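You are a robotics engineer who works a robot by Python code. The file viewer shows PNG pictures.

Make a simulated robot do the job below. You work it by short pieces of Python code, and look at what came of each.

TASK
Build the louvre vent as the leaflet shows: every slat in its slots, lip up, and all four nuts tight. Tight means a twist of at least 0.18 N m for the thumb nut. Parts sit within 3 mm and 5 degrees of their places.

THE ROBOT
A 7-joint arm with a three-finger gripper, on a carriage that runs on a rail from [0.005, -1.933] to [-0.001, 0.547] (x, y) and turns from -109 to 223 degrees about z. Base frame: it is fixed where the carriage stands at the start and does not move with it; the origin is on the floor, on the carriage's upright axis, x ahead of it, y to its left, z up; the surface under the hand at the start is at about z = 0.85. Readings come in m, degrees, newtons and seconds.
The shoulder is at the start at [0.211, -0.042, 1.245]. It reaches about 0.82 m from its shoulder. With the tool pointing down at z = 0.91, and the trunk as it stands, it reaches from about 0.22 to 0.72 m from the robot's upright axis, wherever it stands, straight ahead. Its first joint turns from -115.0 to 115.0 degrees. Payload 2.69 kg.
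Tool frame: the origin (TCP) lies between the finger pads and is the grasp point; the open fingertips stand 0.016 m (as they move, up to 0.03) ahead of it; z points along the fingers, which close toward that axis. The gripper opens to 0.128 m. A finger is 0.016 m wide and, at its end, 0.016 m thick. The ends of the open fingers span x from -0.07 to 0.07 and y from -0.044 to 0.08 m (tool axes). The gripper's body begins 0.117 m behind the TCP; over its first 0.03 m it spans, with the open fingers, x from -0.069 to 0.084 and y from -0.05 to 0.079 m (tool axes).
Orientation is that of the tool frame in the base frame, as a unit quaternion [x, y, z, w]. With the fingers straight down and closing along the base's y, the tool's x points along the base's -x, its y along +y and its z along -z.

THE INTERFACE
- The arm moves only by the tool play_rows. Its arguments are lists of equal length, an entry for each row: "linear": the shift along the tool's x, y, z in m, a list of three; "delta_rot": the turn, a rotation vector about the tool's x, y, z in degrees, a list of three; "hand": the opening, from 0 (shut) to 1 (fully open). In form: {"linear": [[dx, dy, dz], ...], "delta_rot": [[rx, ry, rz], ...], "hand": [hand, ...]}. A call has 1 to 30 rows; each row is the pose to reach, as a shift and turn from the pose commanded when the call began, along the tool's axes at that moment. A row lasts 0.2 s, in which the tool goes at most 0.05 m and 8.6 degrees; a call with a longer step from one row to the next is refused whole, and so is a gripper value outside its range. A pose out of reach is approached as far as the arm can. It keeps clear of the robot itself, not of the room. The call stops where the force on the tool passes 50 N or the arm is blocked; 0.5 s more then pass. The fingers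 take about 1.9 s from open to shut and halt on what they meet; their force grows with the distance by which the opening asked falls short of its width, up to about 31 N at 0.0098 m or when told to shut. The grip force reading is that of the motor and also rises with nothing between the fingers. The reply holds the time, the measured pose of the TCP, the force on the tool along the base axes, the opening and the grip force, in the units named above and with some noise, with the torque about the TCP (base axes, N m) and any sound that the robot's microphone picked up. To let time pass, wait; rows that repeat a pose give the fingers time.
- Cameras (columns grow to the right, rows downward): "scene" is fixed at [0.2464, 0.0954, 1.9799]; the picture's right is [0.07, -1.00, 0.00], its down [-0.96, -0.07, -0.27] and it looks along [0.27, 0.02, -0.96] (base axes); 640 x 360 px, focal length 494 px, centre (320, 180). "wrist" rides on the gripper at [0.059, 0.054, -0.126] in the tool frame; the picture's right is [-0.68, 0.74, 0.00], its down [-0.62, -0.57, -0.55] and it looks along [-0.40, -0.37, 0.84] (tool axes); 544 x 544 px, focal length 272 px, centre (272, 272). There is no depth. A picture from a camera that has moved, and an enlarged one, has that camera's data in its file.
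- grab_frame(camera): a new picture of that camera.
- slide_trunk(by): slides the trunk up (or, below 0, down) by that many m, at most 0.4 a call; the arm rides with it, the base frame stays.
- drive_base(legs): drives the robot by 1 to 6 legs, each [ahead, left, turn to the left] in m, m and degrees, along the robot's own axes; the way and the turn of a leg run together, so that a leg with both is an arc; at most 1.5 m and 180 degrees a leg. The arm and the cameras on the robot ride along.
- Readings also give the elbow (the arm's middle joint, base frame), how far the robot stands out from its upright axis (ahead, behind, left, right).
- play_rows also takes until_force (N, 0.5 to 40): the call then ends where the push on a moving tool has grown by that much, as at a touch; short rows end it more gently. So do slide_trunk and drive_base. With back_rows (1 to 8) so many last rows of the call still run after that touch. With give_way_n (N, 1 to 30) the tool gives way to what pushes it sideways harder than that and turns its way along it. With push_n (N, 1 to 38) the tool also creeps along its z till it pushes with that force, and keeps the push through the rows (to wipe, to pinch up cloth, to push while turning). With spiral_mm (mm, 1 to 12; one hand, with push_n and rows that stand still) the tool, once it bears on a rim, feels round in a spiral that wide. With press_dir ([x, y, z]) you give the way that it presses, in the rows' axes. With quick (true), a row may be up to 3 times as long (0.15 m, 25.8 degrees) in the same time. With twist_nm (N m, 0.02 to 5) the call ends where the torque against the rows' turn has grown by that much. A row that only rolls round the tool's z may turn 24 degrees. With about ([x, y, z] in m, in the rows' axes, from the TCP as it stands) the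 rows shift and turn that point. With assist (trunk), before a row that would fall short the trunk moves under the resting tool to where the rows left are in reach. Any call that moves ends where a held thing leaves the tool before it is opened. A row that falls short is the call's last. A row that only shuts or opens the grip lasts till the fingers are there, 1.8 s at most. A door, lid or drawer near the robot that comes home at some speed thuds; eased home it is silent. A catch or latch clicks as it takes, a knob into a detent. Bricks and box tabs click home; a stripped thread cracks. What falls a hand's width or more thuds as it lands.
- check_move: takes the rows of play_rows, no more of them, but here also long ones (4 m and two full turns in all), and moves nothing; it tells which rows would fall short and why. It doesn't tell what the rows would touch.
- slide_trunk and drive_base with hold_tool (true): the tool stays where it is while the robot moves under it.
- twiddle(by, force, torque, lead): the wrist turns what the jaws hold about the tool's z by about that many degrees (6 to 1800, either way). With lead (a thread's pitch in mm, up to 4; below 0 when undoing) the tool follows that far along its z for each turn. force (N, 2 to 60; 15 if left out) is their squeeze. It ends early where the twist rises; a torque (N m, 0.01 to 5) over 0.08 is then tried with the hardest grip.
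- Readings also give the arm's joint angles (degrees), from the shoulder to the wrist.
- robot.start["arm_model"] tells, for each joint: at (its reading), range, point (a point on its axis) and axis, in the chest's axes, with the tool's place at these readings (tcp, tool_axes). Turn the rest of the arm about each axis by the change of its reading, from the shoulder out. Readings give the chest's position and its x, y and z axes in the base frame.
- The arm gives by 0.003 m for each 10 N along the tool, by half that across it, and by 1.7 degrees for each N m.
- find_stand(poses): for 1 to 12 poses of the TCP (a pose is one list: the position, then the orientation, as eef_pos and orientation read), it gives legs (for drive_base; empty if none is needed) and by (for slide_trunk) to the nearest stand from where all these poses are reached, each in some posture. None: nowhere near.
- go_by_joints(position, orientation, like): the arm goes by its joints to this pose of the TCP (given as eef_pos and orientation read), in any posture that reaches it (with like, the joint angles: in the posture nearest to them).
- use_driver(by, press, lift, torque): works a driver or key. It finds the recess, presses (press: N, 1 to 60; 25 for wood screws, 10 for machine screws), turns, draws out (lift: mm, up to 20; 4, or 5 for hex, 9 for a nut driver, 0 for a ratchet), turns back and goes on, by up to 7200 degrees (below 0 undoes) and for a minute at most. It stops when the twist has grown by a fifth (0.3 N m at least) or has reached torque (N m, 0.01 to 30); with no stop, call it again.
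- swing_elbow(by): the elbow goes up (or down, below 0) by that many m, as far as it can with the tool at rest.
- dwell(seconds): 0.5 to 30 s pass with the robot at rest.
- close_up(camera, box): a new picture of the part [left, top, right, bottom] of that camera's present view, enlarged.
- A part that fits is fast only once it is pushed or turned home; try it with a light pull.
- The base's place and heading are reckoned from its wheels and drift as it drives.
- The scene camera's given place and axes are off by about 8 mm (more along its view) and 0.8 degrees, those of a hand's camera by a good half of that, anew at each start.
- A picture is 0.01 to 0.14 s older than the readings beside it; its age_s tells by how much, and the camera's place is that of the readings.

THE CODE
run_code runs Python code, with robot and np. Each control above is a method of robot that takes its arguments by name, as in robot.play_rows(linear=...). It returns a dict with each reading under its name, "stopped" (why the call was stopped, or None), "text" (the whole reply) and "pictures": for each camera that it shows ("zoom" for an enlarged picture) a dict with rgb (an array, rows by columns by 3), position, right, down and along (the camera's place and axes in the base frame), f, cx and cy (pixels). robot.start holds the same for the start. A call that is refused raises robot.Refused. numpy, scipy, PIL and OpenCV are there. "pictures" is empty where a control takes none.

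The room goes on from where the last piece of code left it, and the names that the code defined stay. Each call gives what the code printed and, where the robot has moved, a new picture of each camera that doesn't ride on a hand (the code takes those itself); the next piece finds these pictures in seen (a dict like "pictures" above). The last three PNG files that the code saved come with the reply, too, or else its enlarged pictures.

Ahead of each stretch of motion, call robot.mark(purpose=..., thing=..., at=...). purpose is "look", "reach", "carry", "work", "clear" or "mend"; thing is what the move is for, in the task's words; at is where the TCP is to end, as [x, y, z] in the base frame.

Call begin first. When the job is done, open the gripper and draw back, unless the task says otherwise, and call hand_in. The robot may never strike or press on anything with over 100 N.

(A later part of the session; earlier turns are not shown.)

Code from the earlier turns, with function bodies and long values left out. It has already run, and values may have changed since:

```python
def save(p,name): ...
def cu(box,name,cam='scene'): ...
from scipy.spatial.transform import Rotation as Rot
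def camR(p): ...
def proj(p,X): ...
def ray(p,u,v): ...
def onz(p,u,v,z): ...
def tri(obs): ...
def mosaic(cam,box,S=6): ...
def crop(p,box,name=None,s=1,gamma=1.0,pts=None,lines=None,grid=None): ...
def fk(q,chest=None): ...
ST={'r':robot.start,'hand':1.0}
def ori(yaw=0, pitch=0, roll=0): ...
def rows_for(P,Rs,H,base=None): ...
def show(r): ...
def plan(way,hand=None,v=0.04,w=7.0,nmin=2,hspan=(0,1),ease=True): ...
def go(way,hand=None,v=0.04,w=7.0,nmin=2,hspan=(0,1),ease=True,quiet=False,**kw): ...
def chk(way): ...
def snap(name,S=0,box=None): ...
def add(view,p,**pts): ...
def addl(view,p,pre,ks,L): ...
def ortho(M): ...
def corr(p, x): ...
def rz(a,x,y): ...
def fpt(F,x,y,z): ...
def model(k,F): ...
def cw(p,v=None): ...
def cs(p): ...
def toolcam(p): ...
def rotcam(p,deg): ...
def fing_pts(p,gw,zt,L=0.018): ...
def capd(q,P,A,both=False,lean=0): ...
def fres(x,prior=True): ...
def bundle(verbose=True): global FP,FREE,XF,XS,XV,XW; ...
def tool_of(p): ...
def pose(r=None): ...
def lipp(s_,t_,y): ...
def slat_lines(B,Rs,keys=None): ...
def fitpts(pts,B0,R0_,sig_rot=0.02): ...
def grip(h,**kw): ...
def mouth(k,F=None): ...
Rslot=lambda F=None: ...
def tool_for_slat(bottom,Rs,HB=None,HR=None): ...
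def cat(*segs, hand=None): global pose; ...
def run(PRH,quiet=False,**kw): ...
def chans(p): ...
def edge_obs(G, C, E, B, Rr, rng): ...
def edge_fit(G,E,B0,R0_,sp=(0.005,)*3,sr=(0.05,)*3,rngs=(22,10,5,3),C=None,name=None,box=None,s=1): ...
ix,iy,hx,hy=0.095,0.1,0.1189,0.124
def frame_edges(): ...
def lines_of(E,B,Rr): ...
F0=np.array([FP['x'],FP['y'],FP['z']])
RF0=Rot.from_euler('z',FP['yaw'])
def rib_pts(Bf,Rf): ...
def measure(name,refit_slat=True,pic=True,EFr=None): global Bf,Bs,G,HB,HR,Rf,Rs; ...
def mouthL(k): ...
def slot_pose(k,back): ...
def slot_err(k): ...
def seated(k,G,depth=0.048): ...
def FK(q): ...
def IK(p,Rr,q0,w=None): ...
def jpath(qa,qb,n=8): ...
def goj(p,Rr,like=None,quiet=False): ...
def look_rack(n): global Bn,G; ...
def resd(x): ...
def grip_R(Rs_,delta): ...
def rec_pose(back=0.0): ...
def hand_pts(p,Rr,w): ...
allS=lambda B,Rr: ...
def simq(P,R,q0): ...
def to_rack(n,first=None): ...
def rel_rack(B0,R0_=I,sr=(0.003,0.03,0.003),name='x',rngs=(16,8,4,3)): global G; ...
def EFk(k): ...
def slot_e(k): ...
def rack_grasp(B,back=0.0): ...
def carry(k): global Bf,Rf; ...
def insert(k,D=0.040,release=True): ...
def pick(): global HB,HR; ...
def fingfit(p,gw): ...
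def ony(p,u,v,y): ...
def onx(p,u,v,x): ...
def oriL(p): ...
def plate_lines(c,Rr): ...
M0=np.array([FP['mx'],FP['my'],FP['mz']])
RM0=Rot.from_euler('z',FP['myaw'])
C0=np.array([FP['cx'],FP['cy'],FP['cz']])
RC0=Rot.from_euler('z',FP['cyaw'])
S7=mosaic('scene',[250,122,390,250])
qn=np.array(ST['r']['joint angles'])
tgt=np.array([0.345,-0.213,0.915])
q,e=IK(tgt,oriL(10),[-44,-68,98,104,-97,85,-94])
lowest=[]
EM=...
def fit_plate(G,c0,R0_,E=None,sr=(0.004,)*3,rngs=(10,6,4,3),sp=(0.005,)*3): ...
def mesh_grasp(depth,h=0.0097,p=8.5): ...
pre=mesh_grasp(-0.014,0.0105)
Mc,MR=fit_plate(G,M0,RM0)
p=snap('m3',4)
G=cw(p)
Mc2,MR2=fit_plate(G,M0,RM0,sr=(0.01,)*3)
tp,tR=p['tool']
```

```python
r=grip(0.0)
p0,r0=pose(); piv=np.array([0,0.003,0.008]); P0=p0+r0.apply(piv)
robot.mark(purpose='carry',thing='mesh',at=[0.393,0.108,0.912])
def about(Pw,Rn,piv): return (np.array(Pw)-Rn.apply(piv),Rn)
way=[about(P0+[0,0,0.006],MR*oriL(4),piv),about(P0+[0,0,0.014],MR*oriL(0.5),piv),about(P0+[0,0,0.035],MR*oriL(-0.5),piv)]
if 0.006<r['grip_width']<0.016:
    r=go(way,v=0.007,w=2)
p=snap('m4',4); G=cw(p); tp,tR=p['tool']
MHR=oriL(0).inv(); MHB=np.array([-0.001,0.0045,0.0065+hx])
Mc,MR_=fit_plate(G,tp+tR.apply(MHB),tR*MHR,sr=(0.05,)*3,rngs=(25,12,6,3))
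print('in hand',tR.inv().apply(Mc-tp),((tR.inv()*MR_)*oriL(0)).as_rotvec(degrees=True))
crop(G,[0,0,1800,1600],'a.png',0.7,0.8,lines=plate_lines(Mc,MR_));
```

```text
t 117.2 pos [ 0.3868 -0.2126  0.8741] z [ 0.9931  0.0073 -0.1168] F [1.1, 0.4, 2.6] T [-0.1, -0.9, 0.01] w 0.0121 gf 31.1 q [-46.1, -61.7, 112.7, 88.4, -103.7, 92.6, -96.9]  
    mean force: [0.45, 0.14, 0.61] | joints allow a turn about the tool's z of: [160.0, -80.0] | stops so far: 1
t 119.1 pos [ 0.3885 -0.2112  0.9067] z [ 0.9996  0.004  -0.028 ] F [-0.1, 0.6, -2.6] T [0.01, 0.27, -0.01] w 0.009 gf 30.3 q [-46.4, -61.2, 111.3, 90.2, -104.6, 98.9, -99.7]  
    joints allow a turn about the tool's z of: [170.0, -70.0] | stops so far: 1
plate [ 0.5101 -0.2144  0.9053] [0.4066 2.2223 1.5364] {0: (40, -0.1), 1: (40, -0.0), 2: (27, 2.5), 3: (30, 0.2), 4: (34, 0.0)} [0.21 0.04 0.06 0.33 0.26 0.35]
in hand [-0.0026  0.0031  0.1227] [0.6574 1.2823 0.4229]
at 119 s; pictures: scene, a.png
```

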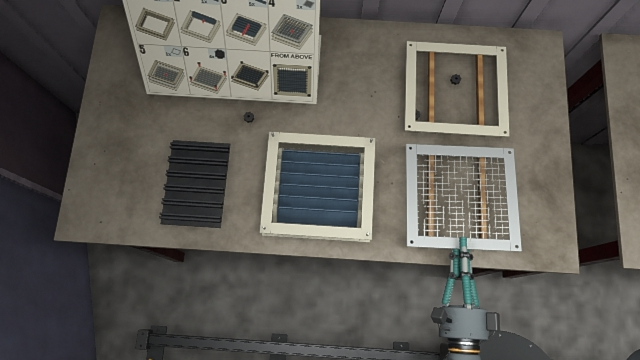

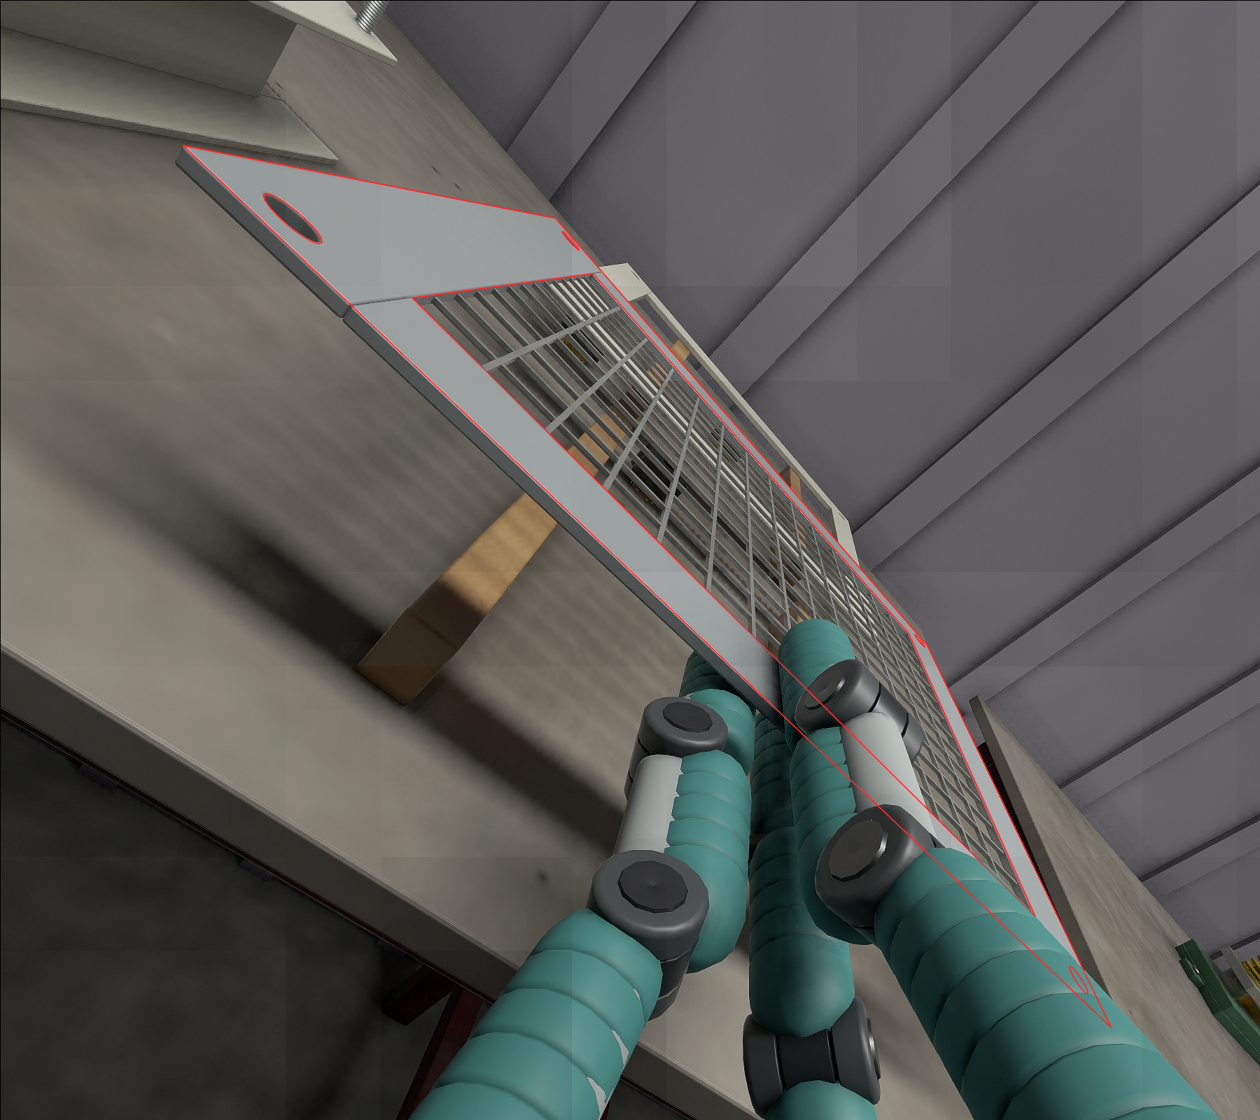

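```python
MHB=tR.inv().apply(Mc-tp); MHR=tR.inv()*MR_
def tool_for_plate(c,Rp): 
    Rt=Rp*MHR.inv(); return np.array(c)-Rt.apply(MHB),Rt
tg=tool_for_plate([0.5186,-0.2135,0.948],Rot.from_euler('z',0.003))
r=go([tg],v=0.014,w=1.5)
r=robot.drive_base(legs=[[0,0.321,0]]); ST['r']=r; show(r); print(r['robot x, y, heading'],r['chest position'])
p=snap('m5',4); G=cw(p); tp,tR=p['tool']
Mc,MR_=fit_plate(G,tp+tR.apply(MHB),tR*MHR,sr=(0.05,)*3,rngs=(16,8,5,3))
print('in hand',tR.inv().apply(Mc-tp),((tR.inv()*MR_)*oriL(0)).as_rotvec(degrees=True))
studs=lambda c,Rr:[c+Rr.apply([[a_*0.109,b_*0.114,0],[a_*0.109,b_*0.114,0.0186]]) for a_ in (1,-1) for b_ in (1,-1)]
crop(G,[0,0,1800,1600],'a.png',0.7,0.8,lines=plate_lines(Mc,MR_)+plate_lines(F0,RF0)[:1]+studs(F0,RF0))
S8=mosaic('scene',[245,115,395,260]); crop(cs(S8),[0,0,900,870],'b.png',1.3,0.8,lines=plate_lines(Mc,MR_));
```

```text
t 120.3 pos [ 0.3972 -0.208   0.9442] z [ 0.9997 -0.017   0.015 ] F [-0.1, -0.7, -1.3] T [0.01, 0.24, 0.02] w 0.009 gf 31.2 q [-44.6, -60.7, 105.6, 96.2, -106.5, 102.5, -101.4]  
    joints allow a turn about the tool's z of: [180.0, -70.0] | stops so far: 1
t 123.0 pos [0.3961 0.1125 0.9447] z [ 0.9997 -0.017   0.015 ] F [-0.2, 0.1, -1.8] T [0.0, 0.25, 0.04] w 0.009 gf 31.2 q [-44.7, -60.7, 105.8, 96.0, -106.3, 102.5, -101.4]  
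    stops so far: 1
[-0.0003, -0.1996, -0.0] [-0.0001, -0.1999, 1.2797]
plate [0.516  0.1064 0.9504] [-0.0251 -0.3554  0.3159] {0: (32, -0.0), 1: (40, -0.0), 2: (25, 0.1), 3: (25, 1.7), 4: (38, -0.0)} [0.21 0.05 0.06 0.3  0.31 0.35]
in hand [-0.0027  0.0032  0.1214] [0.6899 1.3069 0.43  ]
at 123 s; pictures: scene, a.png, b.png
```

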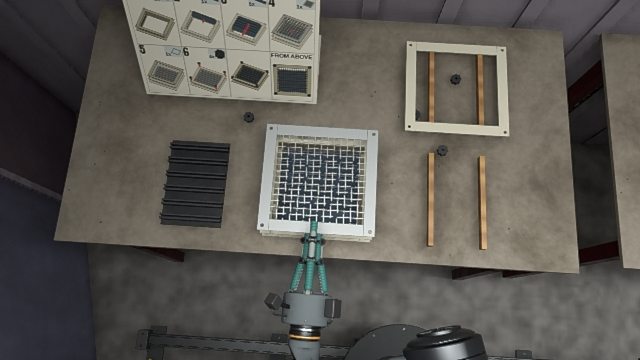

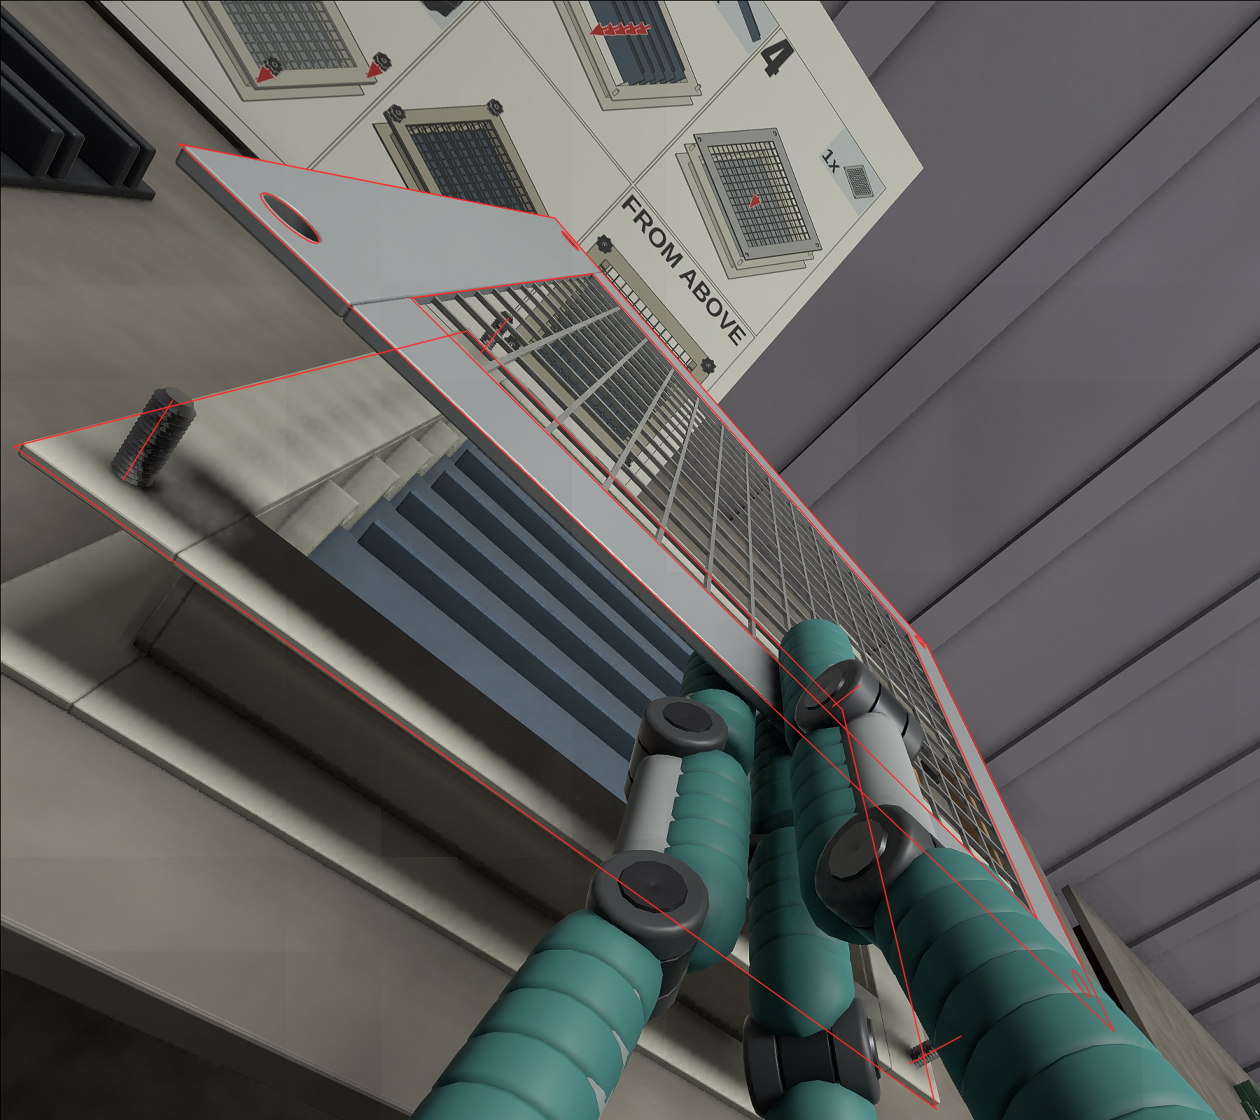

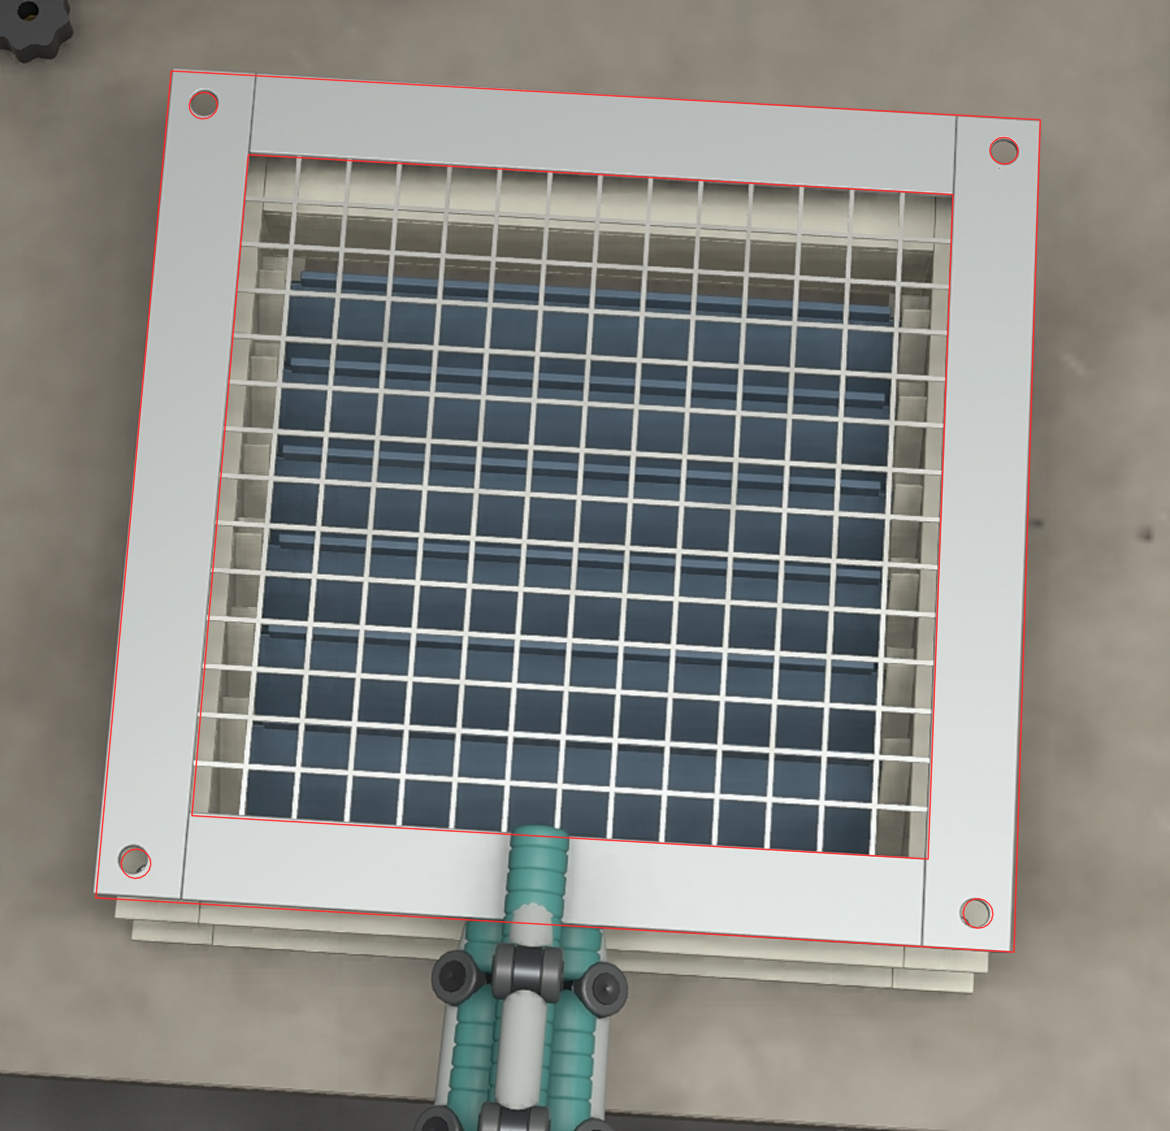

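```python
EO=[([-hx+.003,hy,0],[hx-.003,hy,0],[0,-1,0],'lum',1,30),([-hx+.003,-hy,0],[hx-.003,-hy,0],[0,1,0],'lum',1,30),([hx,hy-.003,0],[hx,-hy+.003,0],[-1,0,0],'lum',1,30)]
EI=[([-ix+.003,iy,0],[ix-.003,iy,0],[0,1,0],'lum',1,30),([-ix+.003,-iy,0],[ix-.003,-iy,0],[0,-1,0],'lum',1,30),([-ix,iy-.003,0],[-ix,-iy+.003,0],[-1,0,0],'lum',1,30)]
Fs,RFs=fit_plate(cs(S7),F0,RF0,EO+EI,sr=(0.0002,0.0002,0.01),sp=(0.005,0.005,0.00005),rngs=(6,4,3))
EFw=[([-hx+.003,hy,0],[-0.03,hy,0],[0,-1,0],'lum',1,30),([-hx,hy-.003,0],[-hx,0.03,0],[1,0,0],'lum',1,30)]
def mesh_state(name,pic=True):
    global Mc,MR_,MHB,MHR,G,SS
    p=snap(name,4); G=cw(p); tp,tR=p['tool']
    Mw,MRw=fit_plate(G,tp+tR.apply(MHB),tR*MHR,sr=(0.05,)*3,rngs=(12,8,5,3))
    SS=cs(mosaic('scene',[245,115,395,260]))
    Ms,MRs=fit_plate(SS,Mw,MRw,EO+EI,sr=(0.0005,0.0005,0.02),sp=(0.005,0.005,0.0002),rngs=(8,5,3))
    # express in the frame's axes as the scene camera has them
    Mc,MR_=Ms,MRs; MHB=tR.inv().apply(Mc-tp); MHR=tR.inv()*MR_
    for n,(a_,b_) in dict(FL=(1,1),FR=(1,-1),NL=(-1,1),NR=(-1,-1)).items():
        print(n,'hole underside vs stud top mm',(RFs.inv().apply(Mc+MR_.apply([a_*0.109,b_*0.114,-0.003])-Fs)-[a_*0.109,b_*0.114,0.0186])*1000)
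    if pic:
        crop(G,[0,0,1800,1600],'a.png',0.7,0.8,lines=plate_lines(Mw,MRw)[:1]+studs(F0,RF0))
        crop(SS,[0,0,900,870],'b.png',1.3,0.8,pts=[s_[1] for s_ in studs(Fs,RFs)])
def mesh_pose(hn,tilt):
    # hn: height of the near holes' underside over the flange
    Rp=RFs*Rot.from_euler('y',tilt,degrees=True); near=Fs+RFs.apply([-0.109,0,hn])
    return tool_for_plate(near-Rp.apply([-0.109,0,-0.003]),Rp)
mesh_state('m5',False)
r=go([mesh_pose(0.0186+0.0105+0.003,2.7)],v=0.008,w=1.2)
mesh_state('m6')
```

```text
plate [0.5183 0.1074 0.8956] [-0.0004  0.3496  0.0897] {0: (30, 0.1), 1: (30, 0.1), 2: (30, -0.0), 3: (30, 0.0), 4: (30, 0.1), 5: (30, 0.0)} [0.05 0.02 0.18 0.2  1.02 0.26]
plate [0.516  0.1064 0.9505] [-0.0296 -0.3512  0.3201] {0: (32, -0.0), 1: (40, -0.0), 2: (25, 0.1), 3: (25, 1.7), 4: (38, -0.0)} [0.21 0.05 0.06 0.29 0.3  0.35]
plate [0.5166 0.1068 0.9498] [-0.0293 -0.0798  0.0496] {0: (30, -0.2), 1: (30, -0.2), 2: (30, 0.0), 3: (30, -1.1), 4: (30, -1.4), 5: (26, 0.0)} [0.06 0.03 0.23 0.48 1.15 0.33]
FL hole underside vs stud top mm [-1.9485 -0.6822 33.3884]
FR hole underside vs stud top mm [-2.1091 -0.6822 33.5038]
NL hole underside vs stud top mm [-1.9423 -0.5296 31.7545]
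NR hole underside vs stud top mm [-2.1029 -0.5295 31.8699]
t 124.2 pos [0.3976 0.1129 0.9265] z [ 0.9992 -0.0151 -0.037 ] F [0.2, 0.6, -1.5] T [0.02, 0.25, -0.02] w 0.009 gf 30.5 q [-44.4, -60.5, 106.2, 95.1, -106.3, 99.0, -100.2]  
    joints allow a turn about the tool's z of: [180.0, -80.0] | stops so far: 1
plate [0.5186 0.1085 0.9249] [0.0329 2.8832 0.3486] {0: (20, -0.1), 1: (40, -0.0), 2: (25, 2.7), 3: (30, 0.2), 4: (36, -0.0)} [0.24 0.04 0.08 0.48 0.3  0.41]
plate [0.5187 0.1086 0.925 ] [0.0245 3.0526 0.1039] {0: (30, -0.1), 1: (30, -0.1), 2: (30, -0.0), 3: (30, -0.9), 4: (23, -1.1), 5: (26, 0.0)} [0.06 0.03 0.2  0.69 0.95 0.33]
FL hole underside vs stud top mm [-0.0475  1.1689  2.7878]
FR hole underside vs stud top mm [0.0066 1.1689 2.6793]
NL hole underside vs stud top mm [ 0.1951  1.1123 13.0681]
NR hole underside vs stud top mm [ 0.2492  1.1124 12.9596]
at 124 s; pictures: scene, a.png, b.png
```

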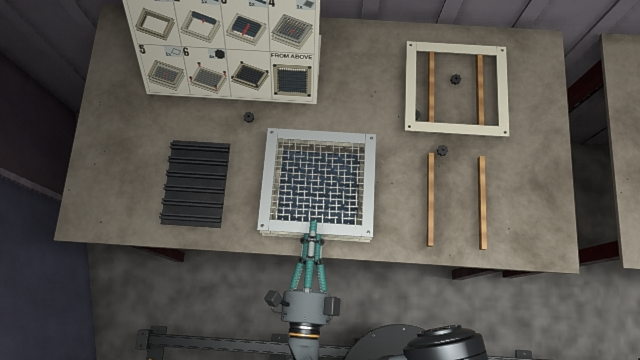

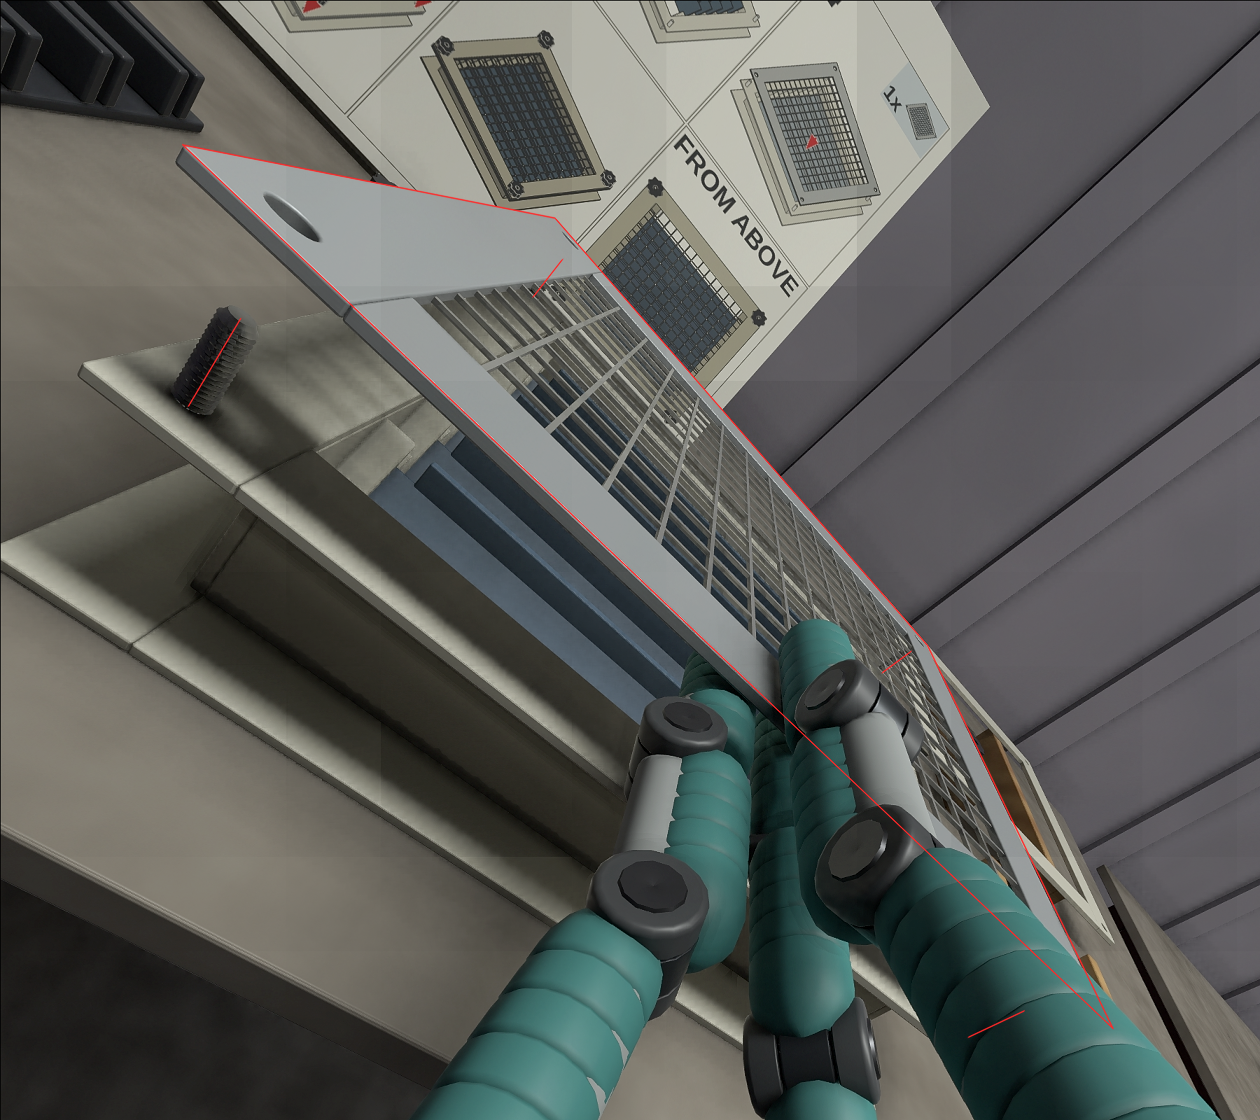

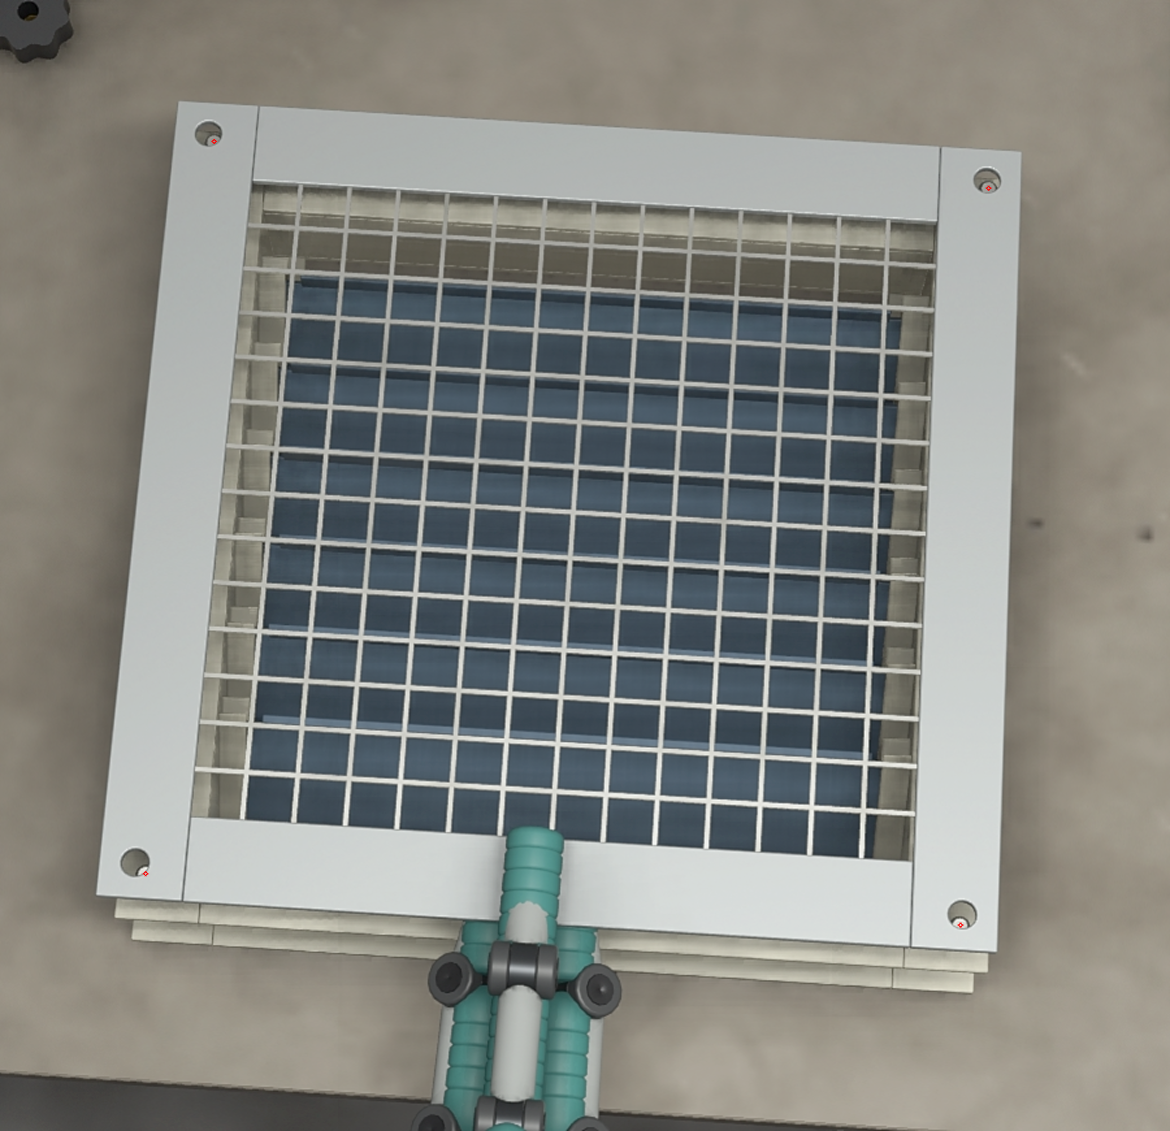

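```python
r=go([mesh_pose(0.0186+0.0115,2.7),mesh_pose(0.0135,2.7)],v=0.002,w=1.2,ease=False,until_force=3)
mesh_state('m7')
```

```text
t 127.0 pos [0.3976 0.1101 0.9106] z [ 0.9993 -0.0181 -0.0339] F [-0.3, 0.1, 2.0] T [0.02, 0.14, 0.03] w 0.009 gf 31.4 q [-45.2, -59.4, 109.8, 90.5, -106.6, 99.6, -101.4] STOP: stopped in row 10: the force on the tool changed by as much as was asked; the commanded pose now lies on the row's line, as far along as the tool got
    joints allow a turn about the tool's z of: [180.0, -70.0] | stops so far: 1 | stopped in row 10: the force on the tool changed by as much as was asked; the commanded pose now lies on the row's line, as far along as the tool got
plate [0.5188 0.1062 0.9083] [0.1318 2.6159 0.454 ] {0: (19, -0.1), 1: (40, -0.0), 2: (25, 0.1), 3: (28, 2.0), 4: (34, -0.0)} [0.2  0.04 0.07 0.35 0.29 0.41]
plate [0.5185 0.1065 0.9096] [0.1295 2.9157 0.1017] {0: (30, -0.1), 1: (30, -0.3), 2: (30, -0.0), 3: (29, -0.7), 4: (30, -0.9), 5: (26, 0.0)} [0.07 0.03 0.28 0.6  1.14 0.36]
FL hole underside vs stud top mm [ -0.1747  -0.8428 -12.1585]
FR hole underside vs stud top mm [ -0.1372  -0.8422 -12.6838]
NL hole underside vs stud top mm [ 0.0439 -0.9011 -2.399 ]
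NR hole underside vs stud top mm [ 0.0813 -0.9005 -2.9243]
at 127 s; pictures: scene, a.png, b.png
```

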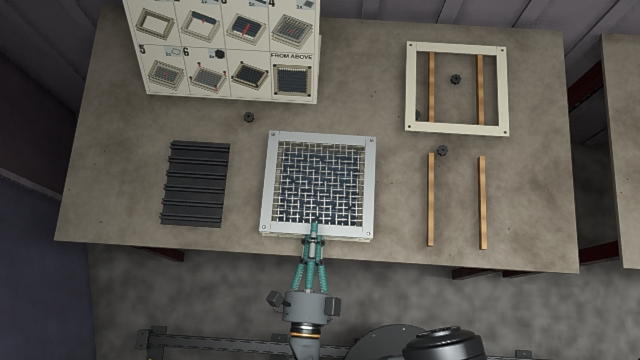

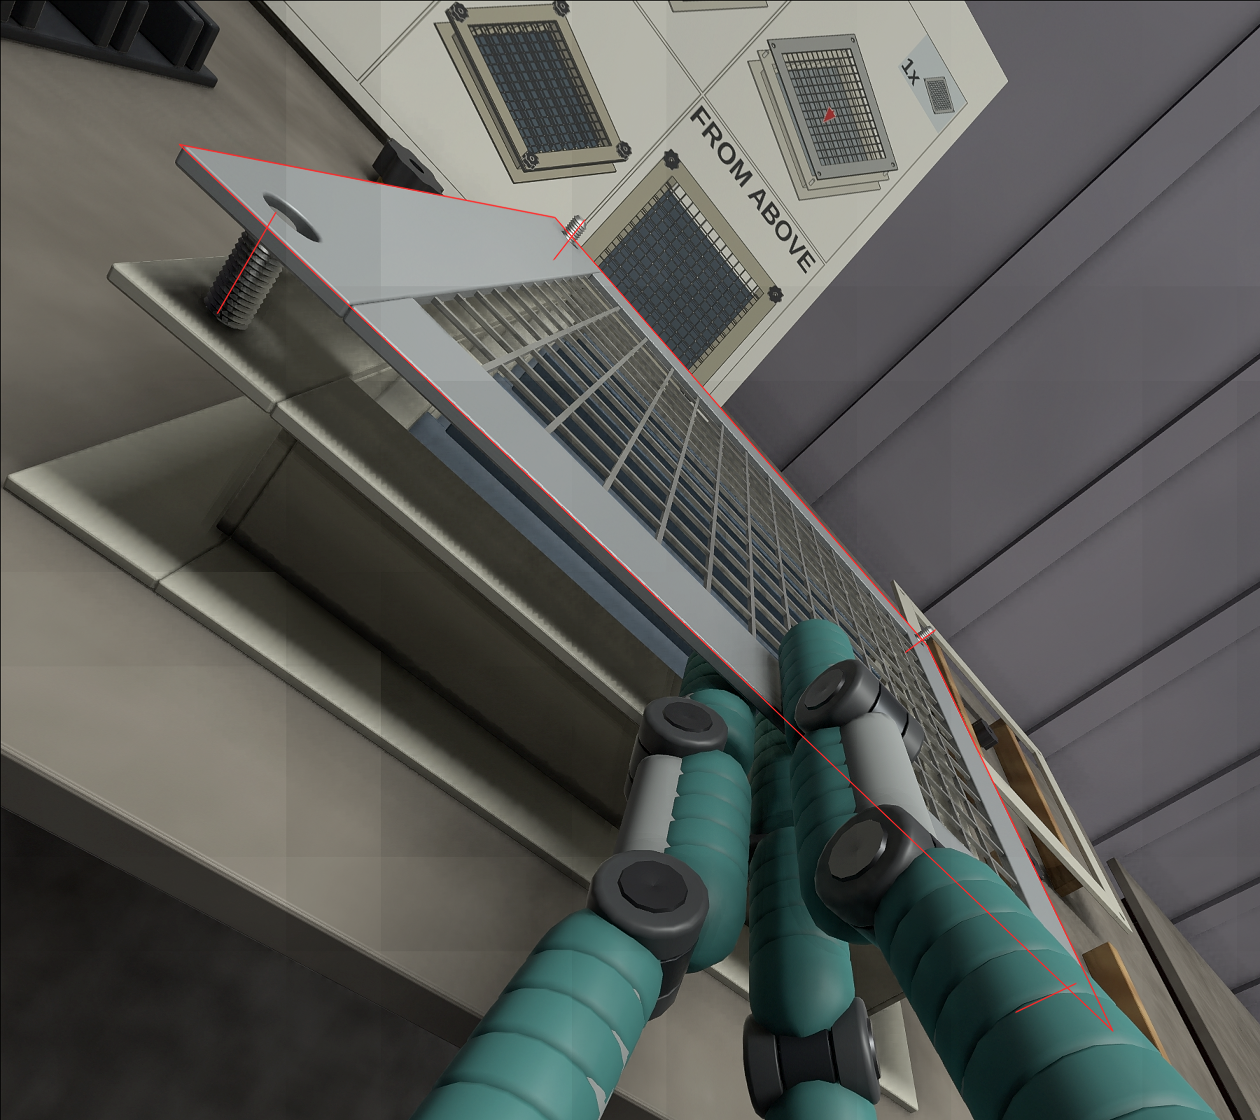

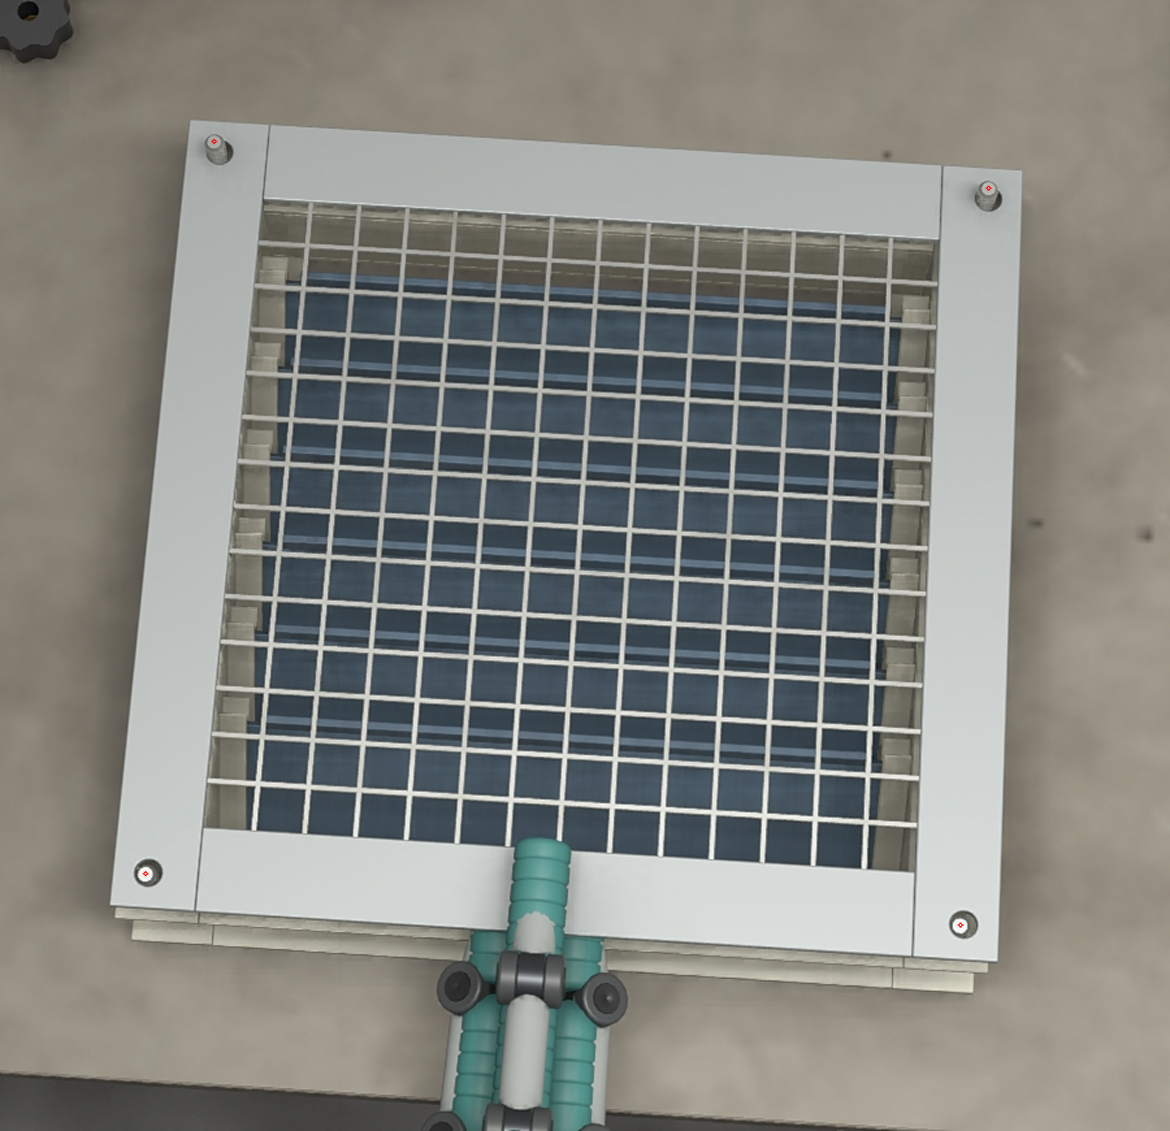

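```python
p0,r0=pose()
robot.mark(purpose='clear',thing='mesh',at=list(map(float,p0+[-0.04,0,0])))
D=[(0,0.0006,0.085),(0,0.0014,0.10),(-0.002,0.0018,0.11),(-0.006,0.0018,0.11),(-0.011,0.0018,0.11),(-0.016,0.0018,0.11),(-0.020,0.0018,0.11),(-0.023,0.0016,0.11),(-0.0255,0.001,0.11),(-0.028,-0.0008,0.11),(-0.031,-0.002,0.11),(-0.036,-0.002,0.11),(-0.041,0.0,0.11)]
r=run(([p0+[d[0],0,d[1]] for d in D],[r0]*len(D),[d[2] for d in D],(p0,r0)))
p=snap('m8',4); G=cw(p); crop(G,[0,0,1800,1600],'a.png',0.7,0.8)
SS=cs(mosaic('scene',[245,115,395,260])); crop(SS,[0,0,900,870],'b.png',1.3,0.8,pts=[s_[1] for s_ in studs(Fs,RFs)]);
```

```text
t 129.9 pos [0.3552 0.1109 0.9103] z [ 0.9993 -0.0142 -0.0359] F [-0.1, 0.0, 0.5] T [-0.02, -0.02, -0.03] w 0.0144 gf 0.0 q [-51.5, -61.8, 109.7, 91.2, -96.8, 95.4, -99.8]  
    joints allow a turn about the tool's z of: [170.0, -80.0] | stops so far: 1
at 130 s; pictures: scene, a.png, b.png
```

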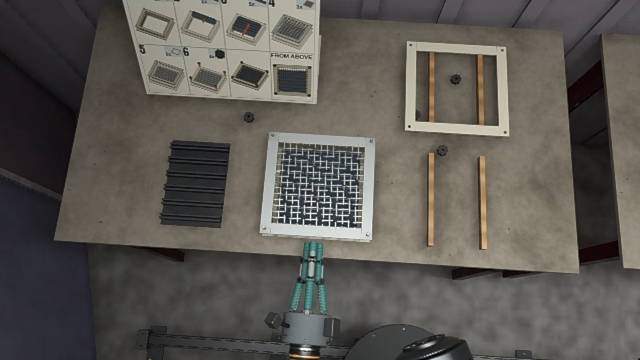

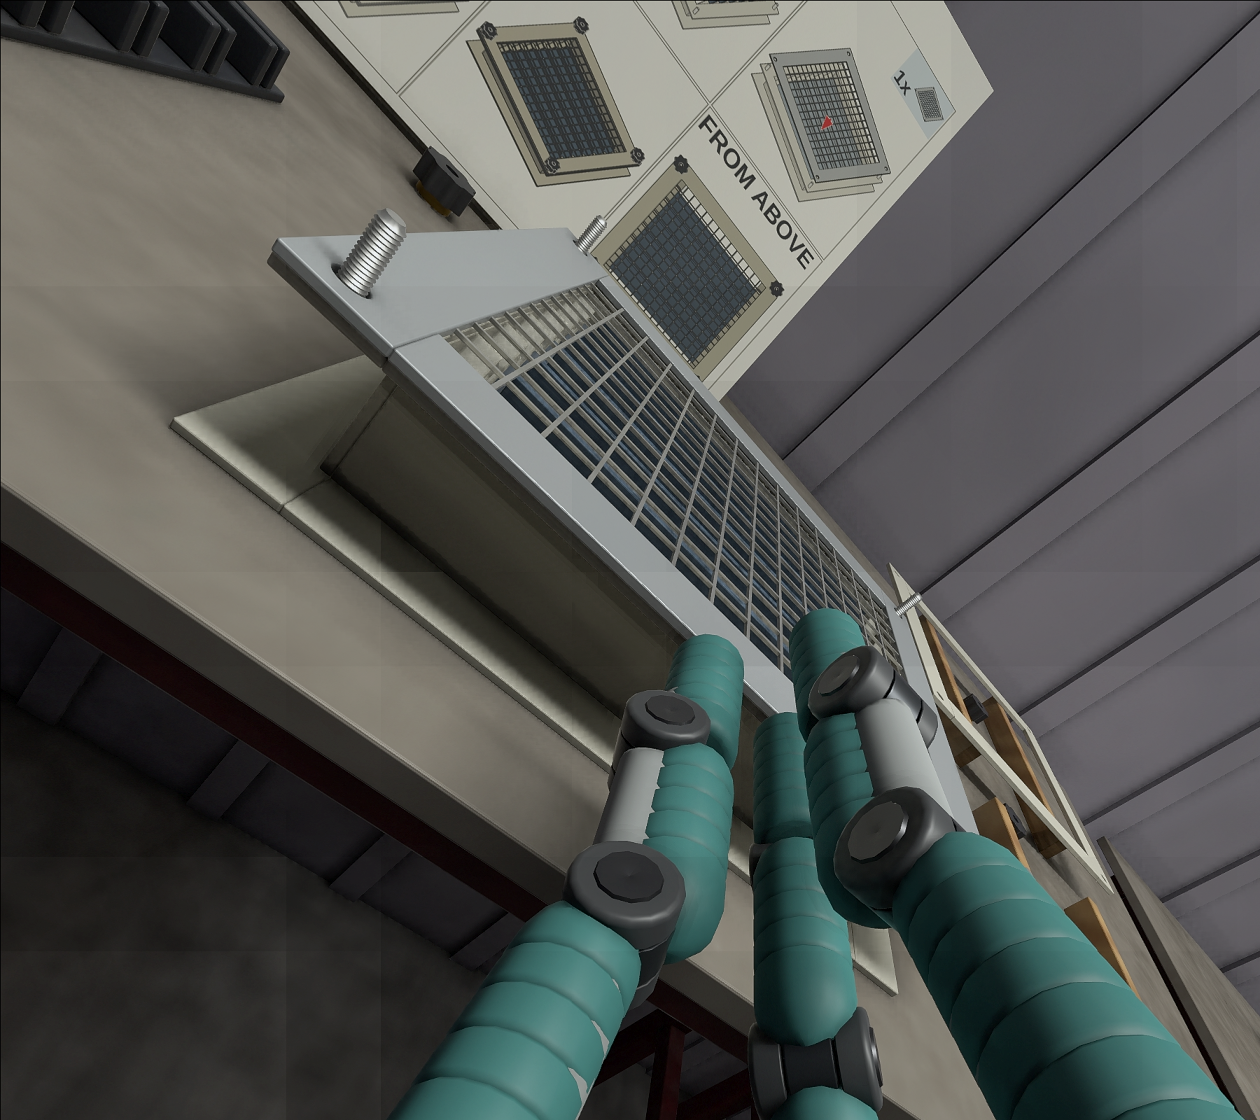

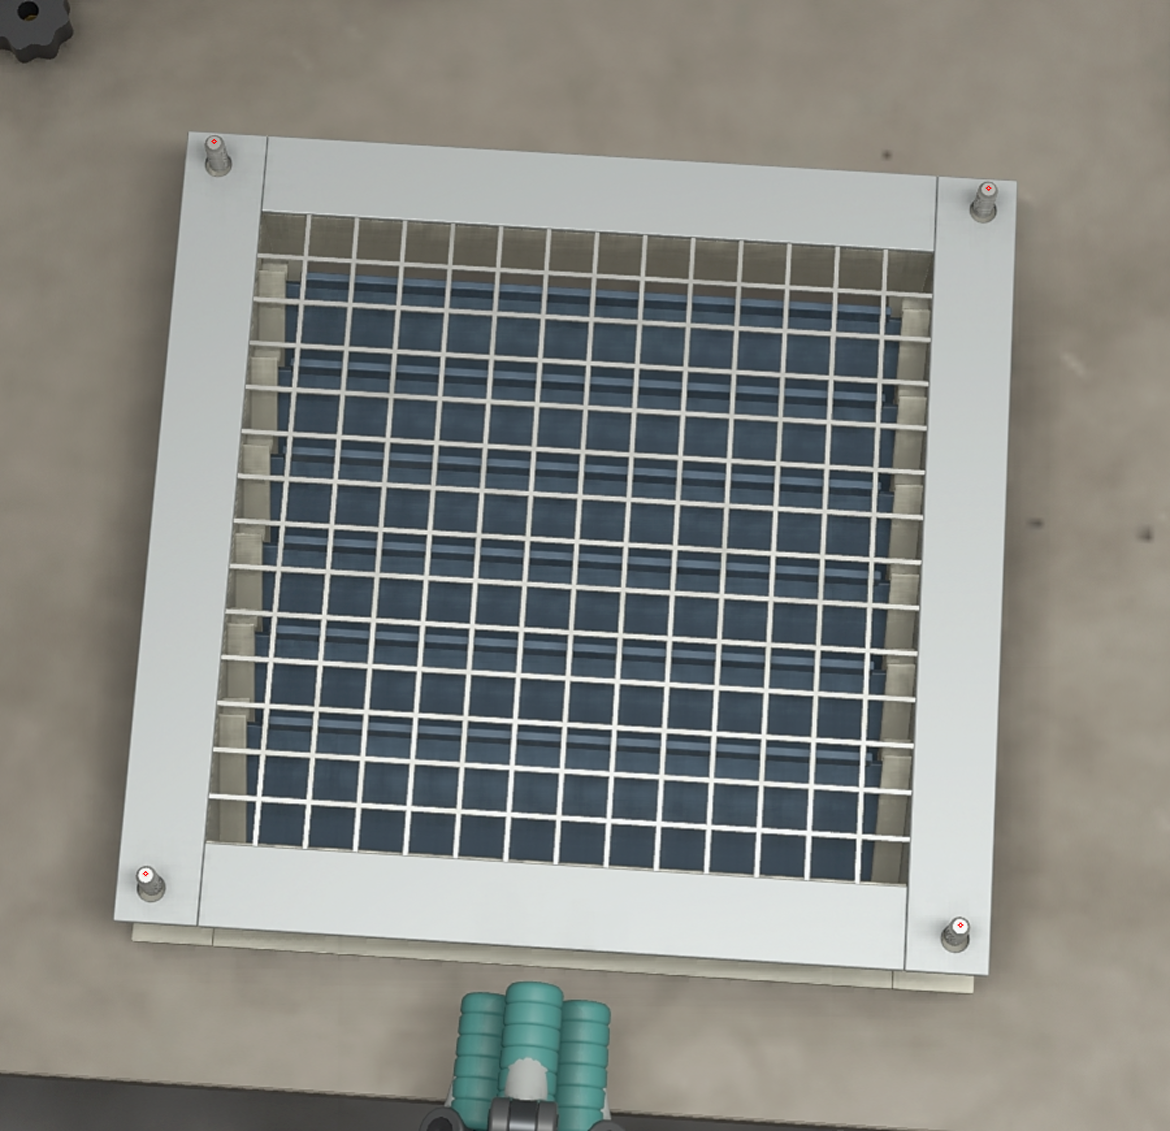

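```python
CH=np.array(ST['r']['chest position']); qn=np.array(ST['r']['joint angles']); print(CH)
def cover_grasp(c,Rc,up=0.0):
    Rg=Rc*ori(90,0); bar=np.array(c)+Rc.apply([-0.107,0,-0.0015])
    return bar-Rg.apply([0,0.0267-0.020,0.0250-0.0040+up]),Rg
pre=cover_grasp(C0,RC0,0.05); print(pre[0])
q,e=IK(*pre,[0,0,62,70,0,50,-90]); print(q,e)
ts=np.linspace(0,1,9)[1:]; way=[]
for t in ts:
    a_,b_,_=FK(qn+(q-qn)*t); way.append((a_,b_))
p0,r0=pose()
for i,t in enumerate(ts):
    a_,b_=way[i]; line=p0+(pre[0]-p0)*t**1.5
    a_=np.array([line[0],p0[1]+(pre[0][1]-p0[1])*t**1.3,0]); a_[2]=p0[2]+(pre[0][2]-p0[2])*t+0.085*np.sin(np.pi*t**0.7)
    way[i]=(a_,b_)
way[-1]=pre
P,R,H=plan(way,hand=0.42,v=0.045,w=7); Q=simq(P,R,qn); print(len(P)); print(Q.round()[::3])
for a_,b_,h_ in list(zip(P,R,H))[::2]:
    hp=hand_pts(a_,b_,h_*0.128); k=hp[:,0]+hp[:,3]>0.395; print(a_,b_.as_matrix()[:,2],(hp[k,2]-hp[k,3]).min().round(3) if k.any() else None)
print(robot.check_move(**rows_for(P,R,H))['text'] if len(P)<=30 else 'long')
```

```text
[-0.0005 -0.1995  1.2797]
[ 0.6888 -0.2129  0.9419]
[   2.4047   -1.5744   67.637    65.7404  -14.4094   54.3908 -105.3887] 0.00015077547014006083
29
[[ -51.  -61.  107.   93.  -95.   95. -100.]
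 [ -46.  -57.   92.   98.  -86.   93. -105.]
 [ -39.  -51.   81.   96.  -78.   94. -111.]
 [ -32.  -45.   74.   92.  -71.   94. -116.]
 [ -24.  -39.   69.   86.  -64.   93. -118.]
 [ -16.  -33.   66.   81.  -57.   91. -119.]
 [  -9.  -27.   65.   75.  -48.   86. -118.]
 [  -1.  -21.   65.   70.  -38.   80. -116.]
 [   5.  -16.   66.   66.  -27.   70. -111.]
 [  10.  -13.   68.   65.  -16.   57. -104.]]
[0.355  0.1073 0.9181] [ 0.9976 -0.0538 -0.0433] None
[0.3618 0.0971 0.9523] [ 0.9646 -0.2476 -0.0912] 0.934
[0.3727 0.0826 0.9774] [ 0.8792 -0.4496 -0.1578] 0.958
[0.3885 0.0642 0.9929] [ 0.7506 -0.6172 -0.236 ] 0.967
[0.4067 0.0442 1.0019] [ 0.5904 -0.7396 -0.3232] 0.973
[0.4277 0.0224 1.0071] [ 0.4097 -0.8114 -0.4169] 0.975
[ 0.4507 -0.0007  1.0068] [ 0.2304 -0.8258 -0.5148] 0.972
[ 0.476  -0.0252  1.0053] [ 0.0588 -0.7888 -0.6119] 0.968
[ 0.5034 -0.0509  0.9998] [-0.0783 -0.7033 -0.7065] 0.96
[ 0.5327 -0.0777  0.9921] [-0.1779 -0.5825 -0.7931] 0.952
[ 0.5639 -0.1057  0.9825] [-0.2294 -0.4387 -0.8689] 0.942
[ 0.5969 -0.1347  0.9719] [-0.2219 -0.2927 -0.9301] 0.932
[ 0.6316 -0.1647  0.9603] [-0.1707 -0.153  -0.9734] 0.923
[ 0.668  -0.1955  0.9486] [-0.0663 -0.0487 -0.9966] 0.914
[ 0.6888 -0.2129  0.9419] [ 0. -0. -1.] 0.91
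every row is in reach
at 130 s; pictures: scene
```

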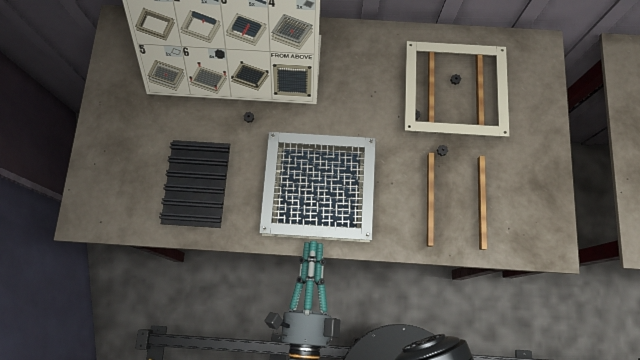

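```python
def cover_grasp(c,Rc,up=0.0):
    Rg=Rc*ori(90,0); bar=np.array(c)+Rc.apply([-0.107,0,-0.0015])
    return bar-Rg.apply([0,0.0267-0.020,0.0215+up]),Rg
way[-1]=cover_grasp(C0,RC0,0.04)
robot.mark(purpose='reach',thing='cover',at=list(map(float,cover_grasp(C0,RC0)[0])))
r=go(way,hand=0.42,v=0.045,w=7)
p=snap('c1',4); G=cw(p)
crop(G,[0,0,2176,2176],'a.png',0.6,0.8,lines=plate_lines(C0,RC0)); print(p['tool'][0])
```

```text
t 136.4 pos [ 0.6905 -0.2101  0.9315] z [-0.     -0.0028 -1.    ] F [0.2, 0.4, 0.9] T [0.02, 0.0, 0.01] w 0.0562 gf 0.2 q [1.9, -1.2, 69.5, 64.5, -14.5, 53.7, -104.7]  
    joints allow a turn about the tool's z of: [290.0, -70.0] | stops so far: 1
[ 0.6888 -0.2121  0.9315]
at 136 s; pictures: scene, a.png
```

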